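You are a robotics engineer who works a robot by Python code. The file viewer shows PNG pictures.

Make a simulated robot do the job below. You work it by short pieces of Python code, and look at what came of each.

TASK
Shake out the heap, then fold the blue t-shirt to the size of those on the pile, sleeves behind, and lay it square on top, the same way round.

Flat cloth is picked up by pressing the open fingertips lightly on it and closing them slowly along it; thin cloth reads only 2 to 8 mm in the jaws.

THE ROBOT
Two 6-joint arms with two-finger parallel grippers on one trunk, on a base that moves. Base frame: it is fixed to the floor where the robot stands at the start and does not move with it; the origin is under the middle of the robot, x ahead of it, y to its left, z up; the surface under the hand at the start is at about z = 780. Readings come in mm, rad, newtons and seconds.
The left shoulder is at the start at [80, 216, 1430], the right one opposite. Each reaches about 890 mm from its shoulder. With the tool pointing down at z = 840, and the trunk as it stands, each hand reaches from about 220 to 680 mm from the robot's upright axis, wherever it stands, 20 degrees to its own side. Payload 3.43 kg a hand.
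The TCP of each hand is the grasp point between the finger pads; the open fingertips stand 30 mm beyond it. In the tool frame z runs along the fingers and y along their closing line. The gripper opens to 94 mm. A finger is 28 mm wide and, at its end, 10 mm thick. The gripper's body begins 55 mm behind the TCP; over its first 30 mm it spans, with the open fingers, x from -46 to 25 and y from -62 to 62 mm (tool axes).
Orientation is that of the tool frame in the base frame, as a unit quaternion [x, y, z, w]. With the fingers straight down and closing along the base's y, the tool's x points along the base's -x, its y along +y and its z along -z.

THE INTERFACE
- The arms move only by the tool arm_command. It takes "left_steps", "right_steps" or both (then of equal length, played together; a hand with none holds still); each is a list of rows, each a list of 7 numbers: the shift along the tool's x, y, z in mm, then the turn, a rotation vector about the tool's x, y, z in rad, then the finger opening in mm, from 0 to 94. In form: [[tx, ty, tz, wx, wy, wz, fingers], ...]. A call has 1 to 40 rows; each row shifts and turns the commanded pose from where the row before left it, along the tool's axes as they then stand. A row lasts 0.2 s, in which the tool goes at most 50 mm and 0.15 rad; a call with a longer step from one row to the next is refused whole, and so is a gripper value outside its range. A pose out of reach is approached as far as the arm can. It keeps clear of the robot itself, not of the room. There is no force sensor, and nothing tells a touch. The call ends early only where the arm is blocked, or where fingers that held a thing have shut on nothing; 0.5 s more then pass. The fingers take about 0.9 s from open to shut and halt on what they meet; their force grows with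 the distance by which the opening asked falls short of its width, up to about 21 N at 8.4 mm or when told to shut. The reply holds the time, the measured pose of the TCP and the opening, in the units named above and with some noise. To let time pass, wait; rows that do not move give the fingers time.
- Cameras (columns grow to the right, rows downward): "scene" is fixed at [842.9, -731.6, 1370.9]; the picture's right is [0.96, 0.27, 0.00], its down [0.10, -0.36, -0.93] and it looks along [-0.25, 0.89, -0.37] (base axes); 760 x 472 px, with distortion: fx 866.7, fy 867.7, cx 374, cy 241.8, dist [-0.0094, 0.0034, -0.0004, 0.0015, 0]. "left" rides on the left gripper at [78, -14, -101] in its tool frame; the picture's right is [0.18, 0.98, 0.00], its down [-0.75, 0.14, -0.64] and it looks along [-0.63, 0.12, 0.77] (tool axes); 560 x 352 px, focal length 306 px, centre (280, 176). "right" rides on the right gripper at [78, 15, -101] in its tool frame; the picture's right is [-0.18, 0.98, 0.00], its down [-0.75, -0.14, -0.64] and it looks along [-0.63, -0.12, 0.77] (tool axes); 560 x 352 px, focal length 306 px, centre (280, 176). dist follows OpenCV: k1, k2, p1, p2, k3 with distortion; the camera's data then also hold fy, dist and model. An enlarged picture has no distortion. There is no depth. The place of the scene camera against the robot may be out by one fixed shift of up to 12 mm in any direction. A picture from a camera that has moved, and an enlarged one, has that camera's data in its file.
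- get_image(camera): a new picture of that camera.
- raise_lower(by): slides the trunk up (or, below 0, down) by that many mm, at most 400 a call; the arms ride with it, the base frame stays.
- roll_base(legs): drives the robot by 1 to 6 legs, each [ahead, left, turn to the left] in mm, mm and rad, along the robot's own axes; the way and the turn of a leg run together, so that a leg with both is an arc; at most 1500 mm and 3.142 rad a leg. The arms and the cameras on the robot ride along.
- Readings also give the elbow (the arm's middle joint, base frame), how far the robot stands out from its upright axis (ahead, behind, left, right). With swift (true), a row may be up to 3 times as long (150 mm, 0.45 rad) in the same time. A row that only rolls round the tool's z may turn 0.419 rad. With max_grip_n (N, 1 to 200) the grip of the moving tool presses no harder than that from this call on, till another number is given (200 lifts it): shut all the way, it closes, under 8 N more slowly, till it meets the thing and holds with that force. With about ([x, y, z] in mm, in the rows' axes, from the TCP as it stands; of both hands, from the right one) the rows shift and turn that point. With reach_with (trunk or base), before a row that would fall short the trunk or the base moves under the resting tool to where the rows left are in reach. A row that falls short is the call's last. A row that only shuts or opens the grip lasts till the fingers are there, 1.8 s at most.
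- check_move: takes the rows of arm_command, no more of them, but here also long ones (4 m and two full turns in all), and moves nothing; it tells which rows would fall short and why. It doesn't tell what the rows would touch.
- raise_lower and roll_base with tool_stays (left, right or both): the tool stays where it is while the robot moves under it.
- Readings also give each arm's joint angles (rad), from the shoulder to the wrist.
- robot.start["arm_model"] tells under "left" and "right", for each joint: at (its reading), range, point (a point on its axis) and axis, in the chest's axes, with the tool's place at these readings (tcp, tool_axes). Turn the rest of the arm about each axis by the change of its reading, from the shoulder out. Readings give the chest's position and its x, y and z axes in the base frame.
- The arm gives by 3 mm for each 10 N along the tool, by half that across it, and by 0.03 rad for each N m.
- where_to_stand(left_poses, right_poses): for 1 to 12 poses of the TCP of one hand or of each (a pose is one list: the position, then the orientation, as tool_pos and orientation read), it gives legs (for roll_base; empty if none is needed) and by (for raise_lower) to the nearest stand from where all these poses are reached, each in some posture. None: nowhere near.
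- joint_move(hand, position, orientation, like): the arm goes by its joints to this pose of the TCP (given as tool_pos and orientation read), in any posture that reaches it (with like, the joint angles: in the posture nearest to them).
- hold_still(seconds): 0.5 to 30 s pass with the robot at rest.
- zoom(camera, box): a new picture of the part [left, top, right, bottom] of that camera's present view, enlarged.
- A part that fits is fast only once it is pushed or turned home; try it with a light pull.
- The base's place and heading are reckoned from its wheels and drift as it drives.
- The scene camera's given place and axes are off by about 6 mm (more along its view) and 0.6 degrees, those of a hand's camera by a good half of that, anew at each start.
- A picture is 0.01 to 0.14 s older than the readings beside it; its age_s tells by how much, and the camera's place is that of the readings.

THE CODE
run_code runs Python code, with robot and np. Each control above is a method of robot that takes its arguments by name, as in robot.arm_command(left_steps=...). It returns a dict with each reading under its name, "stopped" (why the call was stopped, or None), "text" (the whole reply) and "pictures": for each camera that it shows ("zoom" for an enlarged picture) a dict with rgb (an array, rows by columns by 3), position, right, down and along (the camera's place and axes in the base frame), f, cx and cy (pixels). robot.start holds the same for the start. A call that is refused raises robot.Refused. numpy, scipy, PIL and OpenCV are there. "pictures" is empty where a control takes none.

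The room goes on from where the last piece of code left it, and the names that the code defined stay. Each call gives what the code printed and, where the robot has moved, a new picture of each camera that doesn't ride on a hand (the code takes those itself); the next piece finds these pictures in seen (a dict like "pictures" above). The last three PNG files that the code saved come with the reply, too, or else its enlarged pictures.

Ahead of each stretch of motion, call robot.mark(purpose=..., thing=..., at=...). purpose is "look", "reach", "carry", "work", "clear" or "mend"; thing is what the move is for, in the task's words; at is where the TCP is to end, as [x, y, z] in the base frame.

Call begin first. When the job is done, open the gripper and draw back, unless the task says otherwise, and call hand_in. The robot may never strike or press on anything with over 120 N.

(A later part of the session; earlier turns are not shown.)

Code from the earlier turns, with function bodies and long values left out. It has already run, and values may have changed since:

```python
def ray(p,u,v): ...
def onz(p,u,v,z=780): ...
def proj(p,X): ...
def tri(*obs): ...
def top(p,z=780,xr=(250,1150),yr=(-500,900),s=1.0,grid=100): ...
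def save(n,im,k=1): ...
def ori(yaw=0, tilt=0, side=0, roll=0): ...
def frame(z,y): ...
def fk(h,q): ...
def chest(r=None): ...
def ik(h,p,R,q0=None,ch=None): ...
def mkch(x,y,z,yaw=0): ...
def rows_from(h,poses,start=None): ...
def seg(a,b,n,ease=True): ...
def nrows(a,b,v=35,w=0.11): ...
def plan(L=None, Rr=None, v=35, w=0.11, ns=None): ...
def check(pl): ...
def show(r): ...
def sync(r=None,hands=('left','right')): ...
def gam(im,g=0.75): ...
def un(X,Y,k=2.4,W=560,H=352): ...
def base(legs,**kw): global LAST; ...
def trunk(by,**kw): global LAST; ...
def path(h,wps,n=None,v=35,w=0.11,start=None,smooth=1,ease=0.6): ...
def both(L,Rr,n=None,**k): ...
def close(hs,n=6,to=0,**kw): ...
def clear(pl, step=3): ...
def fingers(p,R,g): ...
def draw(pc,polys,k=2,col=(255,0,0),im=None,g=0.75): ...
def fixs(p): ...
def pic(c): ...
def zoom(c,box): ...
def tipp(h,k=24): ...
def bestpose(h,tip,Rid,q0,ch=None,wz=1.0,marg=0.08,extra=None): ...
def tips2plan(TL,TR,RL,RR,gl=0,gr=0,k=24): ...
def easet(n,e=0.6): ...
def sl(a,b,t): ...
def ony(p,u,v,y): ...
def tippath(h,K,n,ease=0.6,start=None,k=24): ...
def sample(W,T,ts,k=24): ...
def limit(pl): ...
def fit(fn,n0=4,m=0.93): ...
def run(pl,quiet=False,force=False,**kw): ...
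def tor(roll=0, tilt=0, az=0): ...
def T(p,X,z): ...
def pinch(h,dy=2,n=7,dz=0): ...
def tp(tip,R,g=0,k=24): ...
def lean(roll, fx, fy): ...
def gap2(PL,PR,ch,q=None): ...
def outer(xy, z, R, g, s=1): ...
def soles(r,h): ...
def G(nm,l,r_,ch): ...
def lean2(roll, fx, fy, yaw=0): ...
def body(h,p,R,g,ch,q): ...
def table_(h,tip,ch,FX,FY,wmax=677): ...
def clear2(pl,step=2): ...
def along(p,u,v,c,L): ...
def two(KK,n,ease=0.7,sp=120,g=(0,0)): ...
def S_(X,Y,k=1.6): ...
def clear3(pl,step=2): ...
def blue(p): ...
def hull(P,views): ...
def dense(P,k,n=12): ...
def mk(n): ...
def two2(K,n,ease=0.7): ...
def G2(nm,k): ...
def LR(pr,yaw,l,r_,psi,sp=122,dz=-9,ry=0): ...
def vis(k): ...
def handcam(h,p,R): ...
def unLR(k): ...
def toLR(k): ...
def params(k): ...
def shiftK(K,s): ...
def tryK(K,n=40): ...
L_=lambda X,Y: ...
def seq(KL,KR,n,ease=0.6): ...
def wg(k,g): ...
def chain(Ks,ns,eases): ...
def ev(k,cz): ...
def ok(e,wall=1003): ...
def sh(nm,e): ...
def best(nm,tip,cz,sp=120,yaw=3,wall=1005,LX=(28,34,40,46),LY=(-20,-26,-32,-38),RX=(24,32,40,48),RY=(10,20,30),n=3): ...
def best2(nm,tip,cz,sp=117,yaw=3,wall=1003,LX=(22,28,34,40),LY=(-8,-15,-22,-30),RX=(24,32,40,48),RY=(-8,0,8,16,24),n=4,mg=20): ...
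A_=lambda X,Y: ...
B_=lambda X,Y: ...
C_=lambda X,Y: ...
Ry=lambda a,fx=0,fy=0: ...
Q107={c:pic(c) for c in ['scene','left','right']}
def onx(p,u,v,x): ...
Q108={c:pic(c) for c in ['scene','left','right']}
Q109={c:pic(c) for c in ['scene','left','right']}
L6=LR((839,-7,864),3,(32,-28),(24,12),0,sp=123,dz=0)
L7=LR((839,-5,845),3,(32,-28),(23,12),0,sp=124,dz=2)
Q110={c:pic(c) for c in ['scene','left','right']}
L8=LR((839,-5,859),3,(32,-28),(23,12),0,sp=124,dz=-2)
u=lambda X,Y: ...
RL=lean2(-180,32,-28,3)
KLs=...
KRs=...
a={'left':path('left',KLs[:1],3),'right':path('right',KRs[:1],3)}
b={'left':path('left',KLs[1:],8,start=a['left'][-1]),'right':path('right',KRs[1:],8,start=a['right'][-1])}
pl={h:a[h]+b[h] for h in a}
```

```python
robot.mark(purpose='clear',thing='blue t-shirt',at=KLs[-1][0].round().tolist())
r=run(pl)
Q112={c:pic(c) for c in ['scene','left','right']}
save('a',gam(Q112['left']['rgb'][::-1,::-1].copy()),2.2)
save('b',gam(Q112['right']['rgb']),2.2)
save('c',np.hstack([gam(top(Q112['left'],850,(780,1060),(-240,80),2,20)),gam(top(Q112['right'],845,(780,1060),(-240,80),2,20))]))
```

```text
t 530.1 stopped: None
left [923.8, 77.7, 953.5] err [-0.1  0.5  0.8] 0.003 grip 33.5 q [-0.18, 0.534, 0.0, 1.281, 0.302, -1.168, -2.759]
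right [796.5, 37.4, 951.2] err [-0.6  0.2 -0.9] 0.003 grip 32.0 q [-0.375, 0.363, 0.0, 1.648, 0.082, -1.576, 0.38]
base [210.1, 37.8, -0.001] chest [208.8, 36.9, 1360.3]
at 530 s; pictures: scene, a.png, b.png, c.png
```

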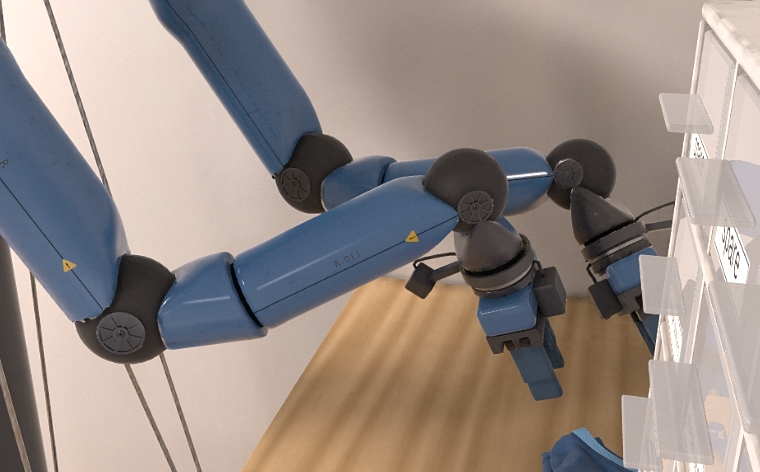

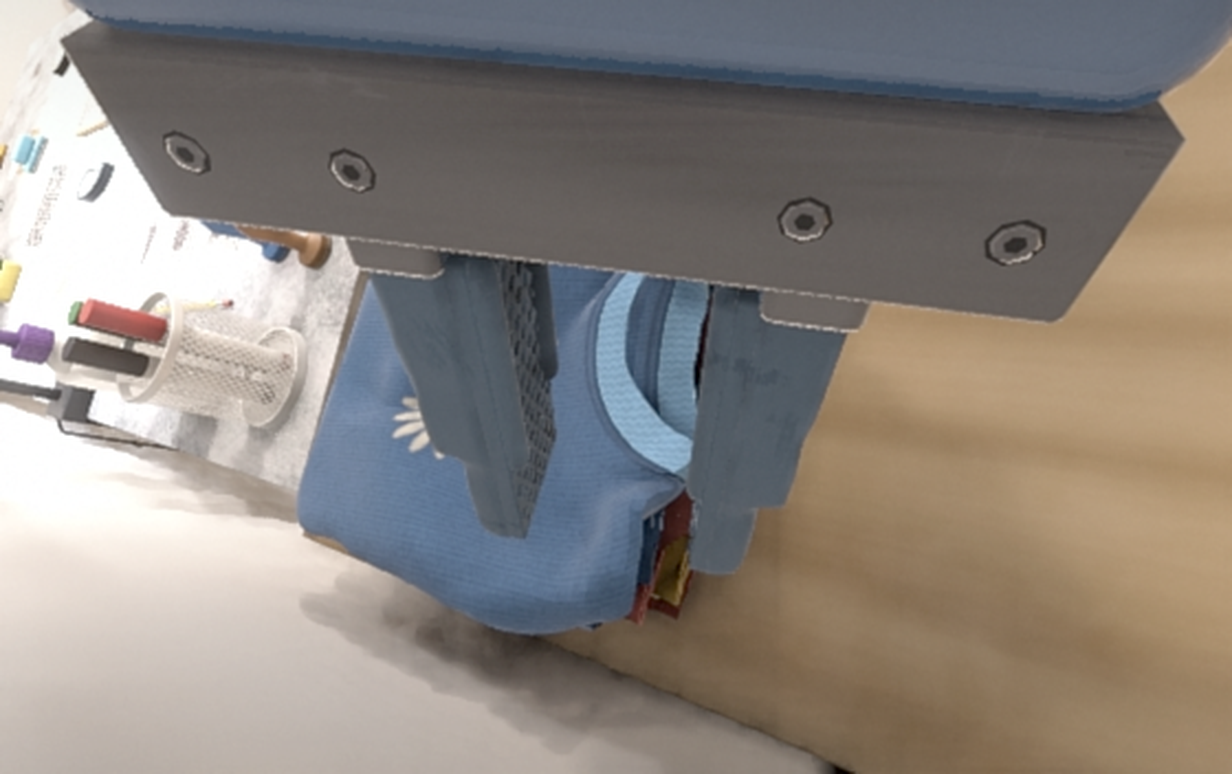

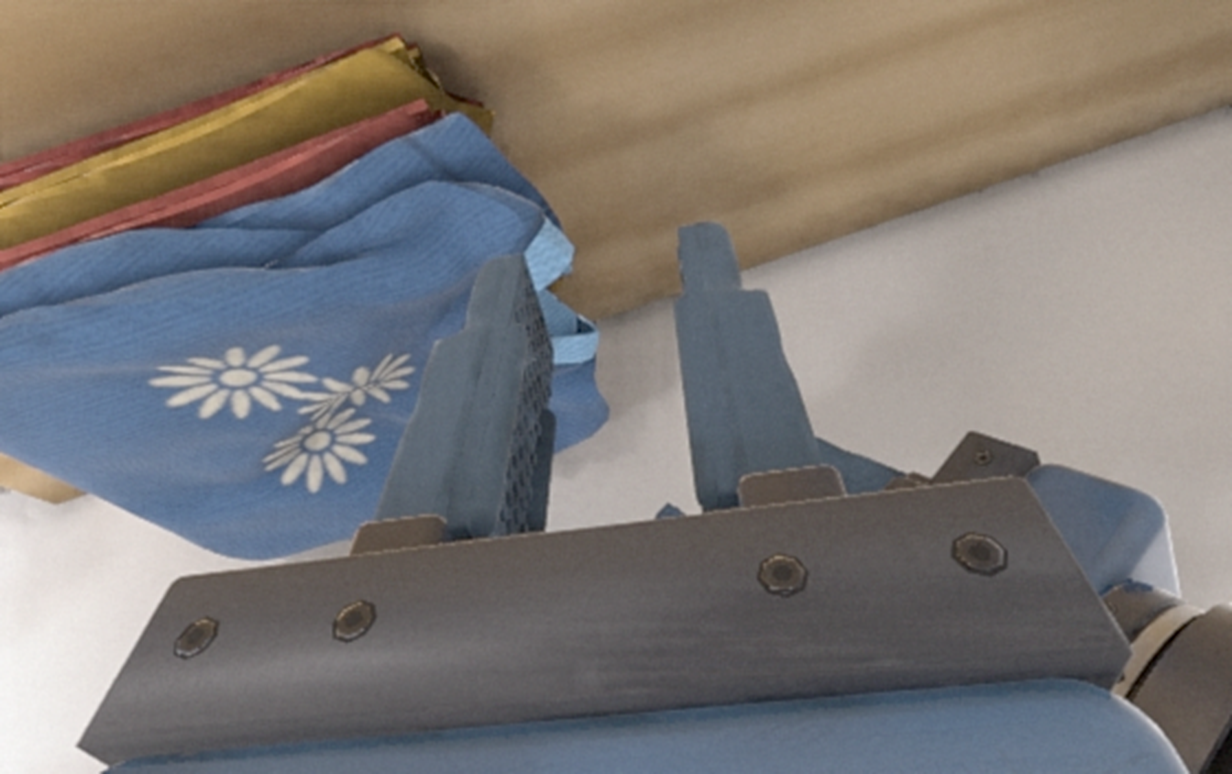

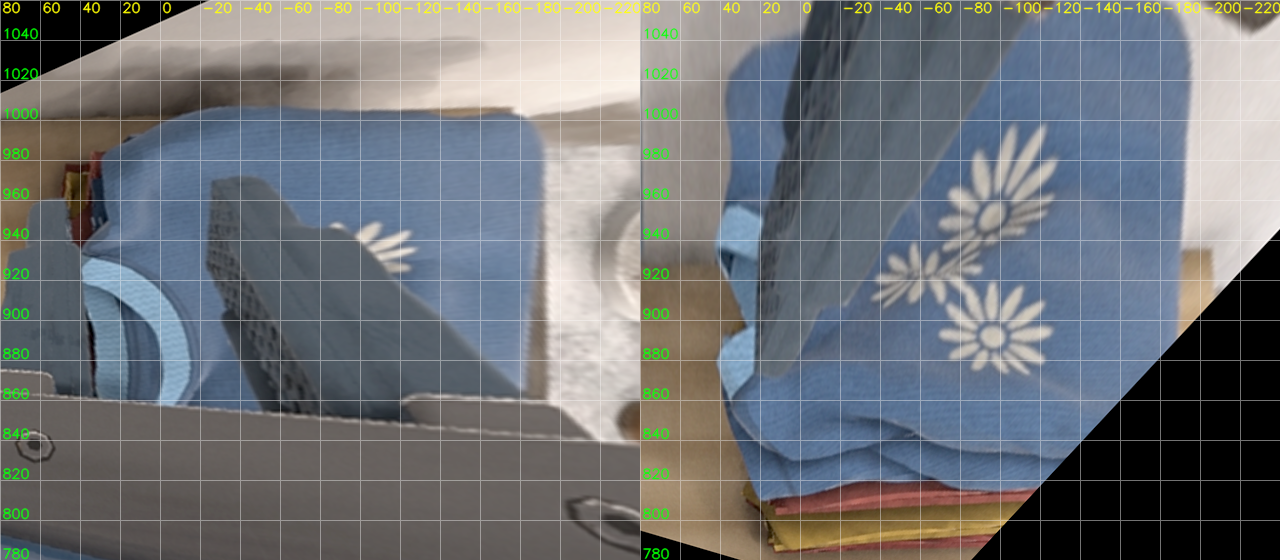

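```python
KLs=[tp((910,110,945),lean(-150,22,-26),60,30),tp((880,150,940),lean(-105,10,-24),88,30)]
KRs=[tp((770,0,945),lean2(0,20,8),60,30),tp((730,-70,940),lean(6,14,0),88,30)]
for i in range(2): G2(str(i),(KLs[i],KRs[i]))
pl=fit(lambda n:{'left':path('left',KLs,n),'right':path('right',KRs,n)},9)
print(len(pl['left']));clear2(pl,2)
robot.mark(purpose='clear',thing='blue t-shirt',at=KLs[-1][0].round().tolist())
r=run(pl)
Q113={c:pic(c) for c in ['scene','left','right']}
save('a',gam(Q113['left']['rgb'][::-1,::-1].copy()),2.4)
save('b',gam(Q113['right']['rgb'][::-1,::-1].copy()),2.4)
save('c',np.hstack([gam(top(Q113['left'],850,(760,1060),(-240,80),2,20)),gam(top(Q113['right'],850,(760,1060),(-240,80),2,20))]))
```

```text
0        gap 111 xmax  951 zminL  983 zminR  976 yminR -227 err 0.0 0.0 wd 581 472 [-0.07  0.56  0.    1.33  0.41 -1.46 -2.49] [-0.36  0.29  0.    1.84  0.   -1.76  0.38]
1        gap 197 xmax  928 zminL  996 zminR  968 yminR -227 err 0.0 0.0 wd 590 445 [-0.01  0.61  0.    1.28  0.42 -1.69 -1.73] [-0.28  0.23  0.    1.95 -0.07 -1.95  0.14]
12
gaps [ 46.  71. 106. 137. 167. 183. 187.] xmax 960 ymin -227 err 0.0 0.0 wdL 590
t 533.3 stopped: None
left [875.2, 162.5, 967.7] err [0.3 0.4 0.7] 0.001 grip 86.4 q [-0.009, 0.611, 0.0, 1.288, 0.419, -1.695, -1.724]
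right [722.3, -69.5, 968.0] err [-0.4  0.5 -1.1] 0.001 grip 88.7 q [-0.281, 0.229, 0.0, 1.951, -0.073, -1.943, 0.14]
base [210.1, 37.8, -0.001] chest [208.9, 36.9, 1360.3]
at 533 s; pictures: scene, a.png, b.png, c.png
```

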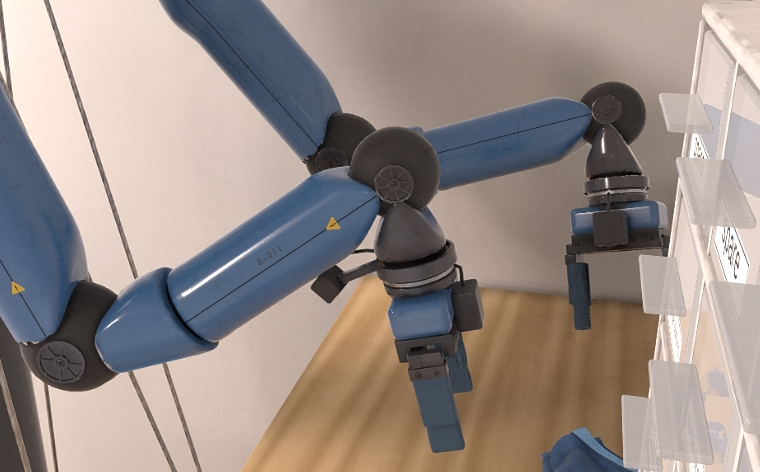

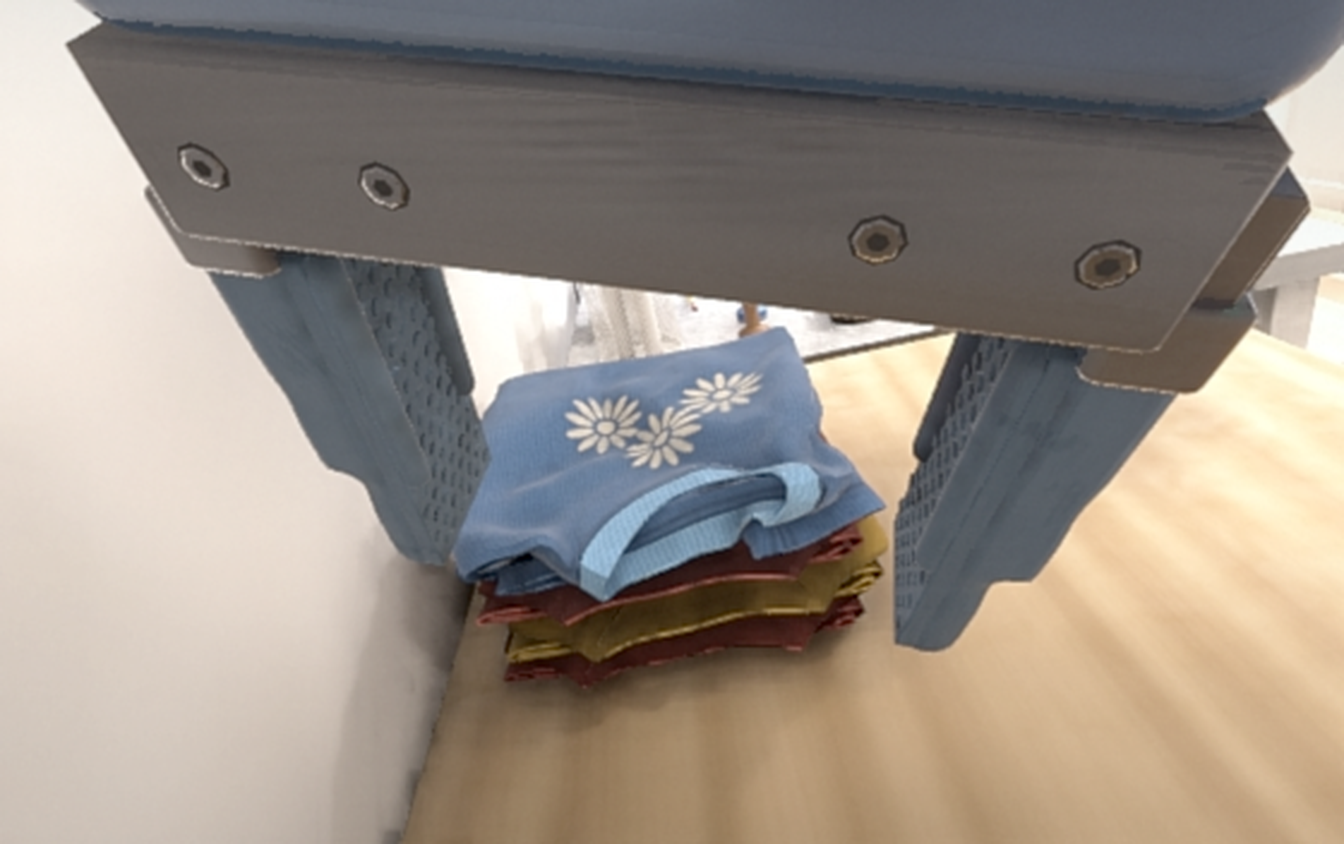

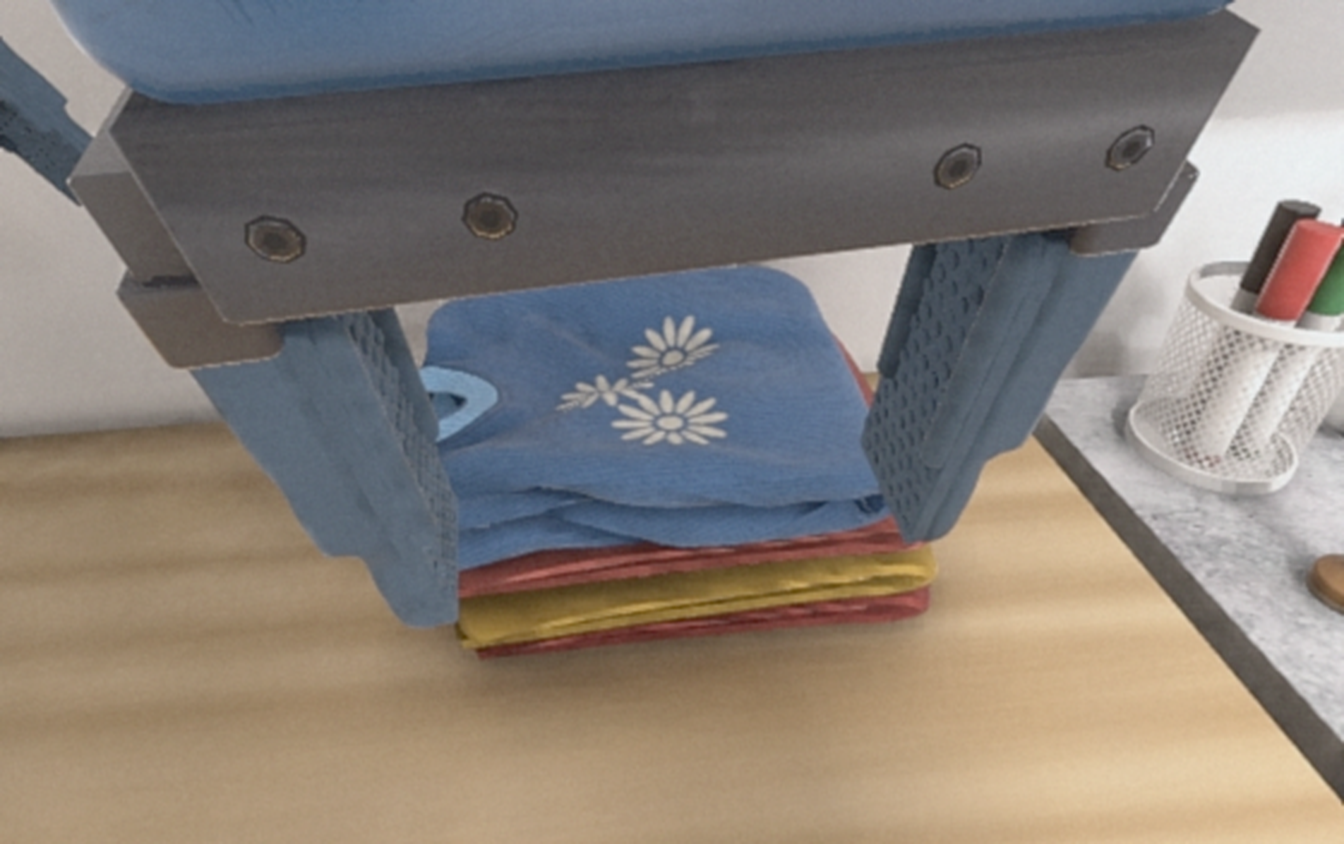

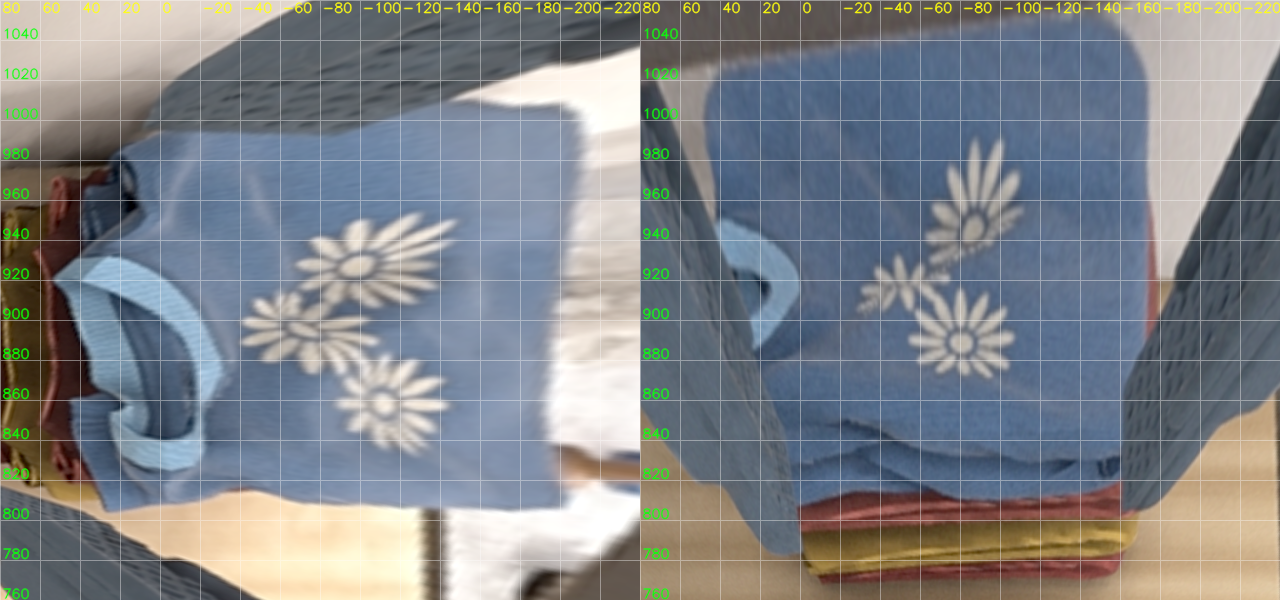

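```python
ZL=zoom('left',[170,55,400,225]);ZR=zoom('right',[160,70,400,250])
save('a',gam(ZL['rgb'][::-1,::-1].copy()),2.4);save('b',gam(ZR['rgb'][::-1,::-1].copy()),2.4)
print(ZL['rgb'].shape,ZR['rgb'].shape)
A=Q113['left'];B=Q113['right']
for nm,a_,b_ in [('flower near',(722,393),(670,422)),('flower far',(604,427),(672,355)),('flower mid',(663,440),(603,393)),('far fold corner',(502,384),(790,275)),('near fold corner',(783,328),(880,497))]:
    X,e=tri((A,*un(*a_)),(B,*un(*b_)));print(nm,X.round(),np.round(e,1))
print('near neck',tri((A,*un(815,470)),(Q112['right'],548/2.2,222/2.2)))
print('far neck',tri((A,*un(605,600)),(Q112['right'],598/2.2,330/2.2)))
print('near hem corner',tri((A,*un(885,508)),(Q112['right'],461/2.2,113/2.2)))
Zs=zoom('scene',[500,390,660,472]);save('c',gam(Zs['rgb']),1.3)
```

```text
(352, 560, 3) (352, 560, 3)
flower near [860. -78. 869.] [2.4 2.4]
flower far [927. -84. 860.] [2.6 2.6]
flower mid [894. -50. 862.] [2.4 2.4]
far fold corner [ 994. -156.  869.] [1.6 1.6]
near fold corner [ 813. -151.  868.] [0.7 0.7]
near neck (array([830.84436034,  34.21386573, 877.30414556]), [1.0544308549533281, 1.0544308549535168])
far neck (array([924.10634371,  44.58106968, 848.59379156]), [4.544050418732681, 4.544050418732618])
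near hem corner (array([805.50509489,  22.35986602, 848.76177083]), [2.60950110598067, 2.609501105980723])
at 533 s; pictures: a.png, b.png, c.png
```

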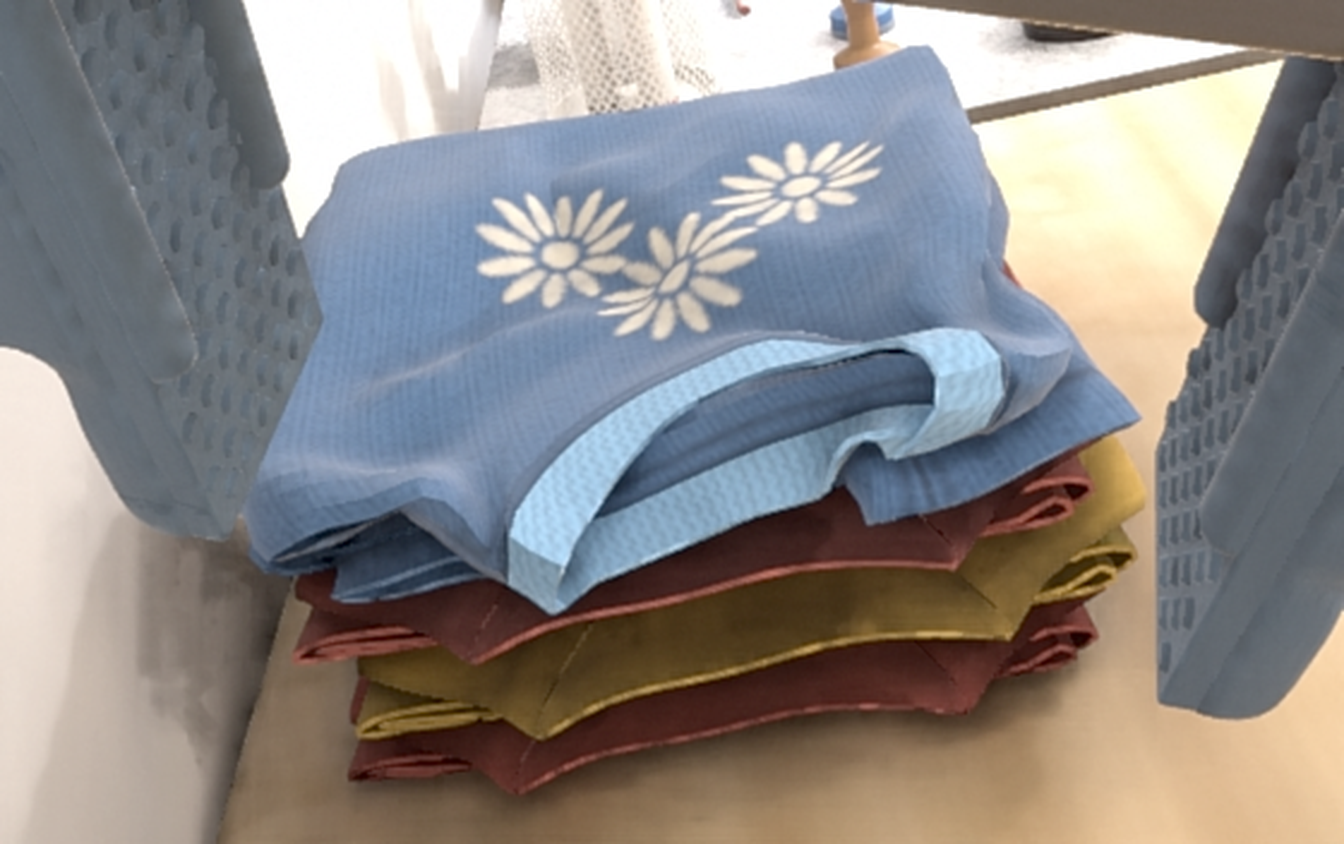

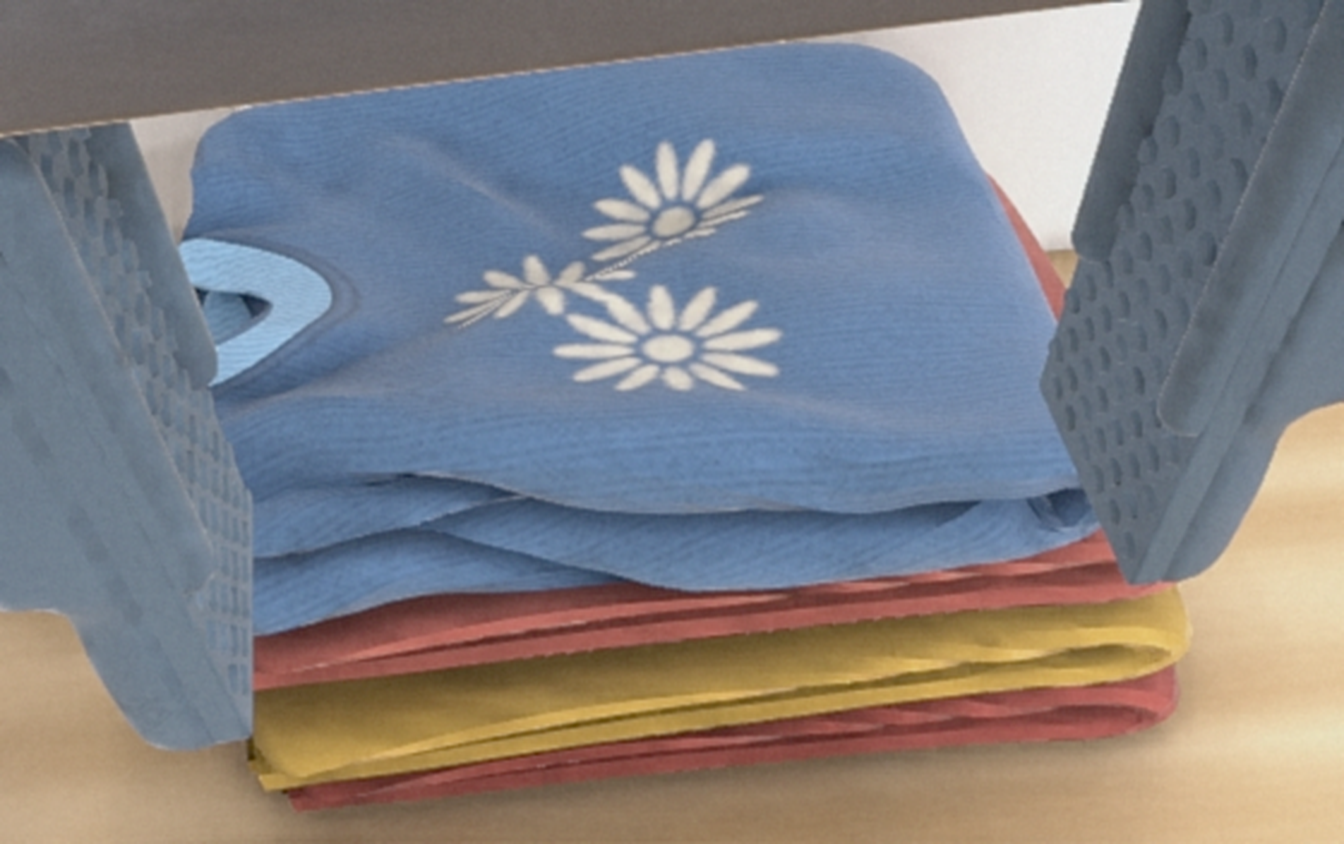

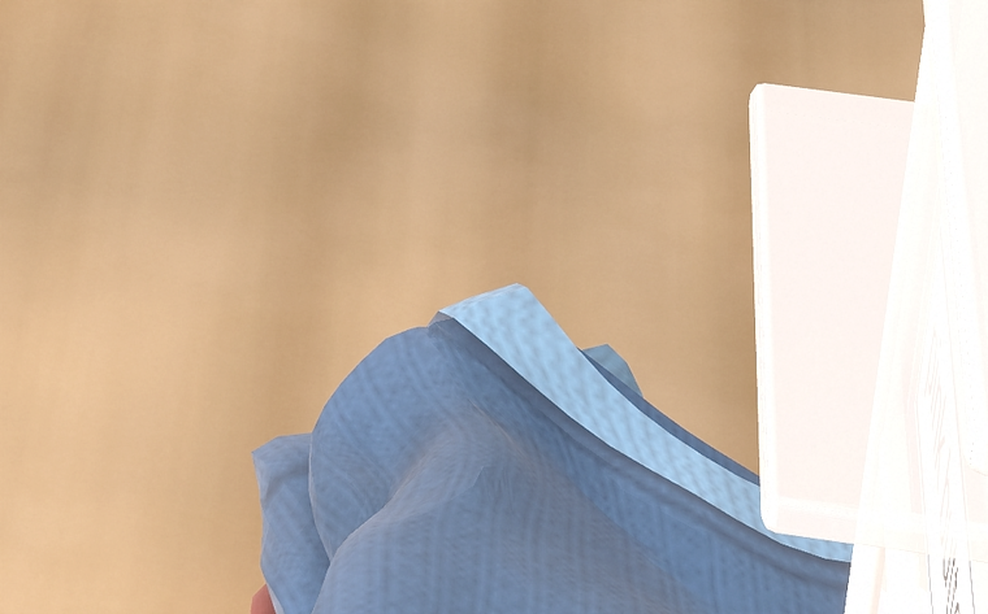

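Request:
hand_in()

```text
Handed in.
```

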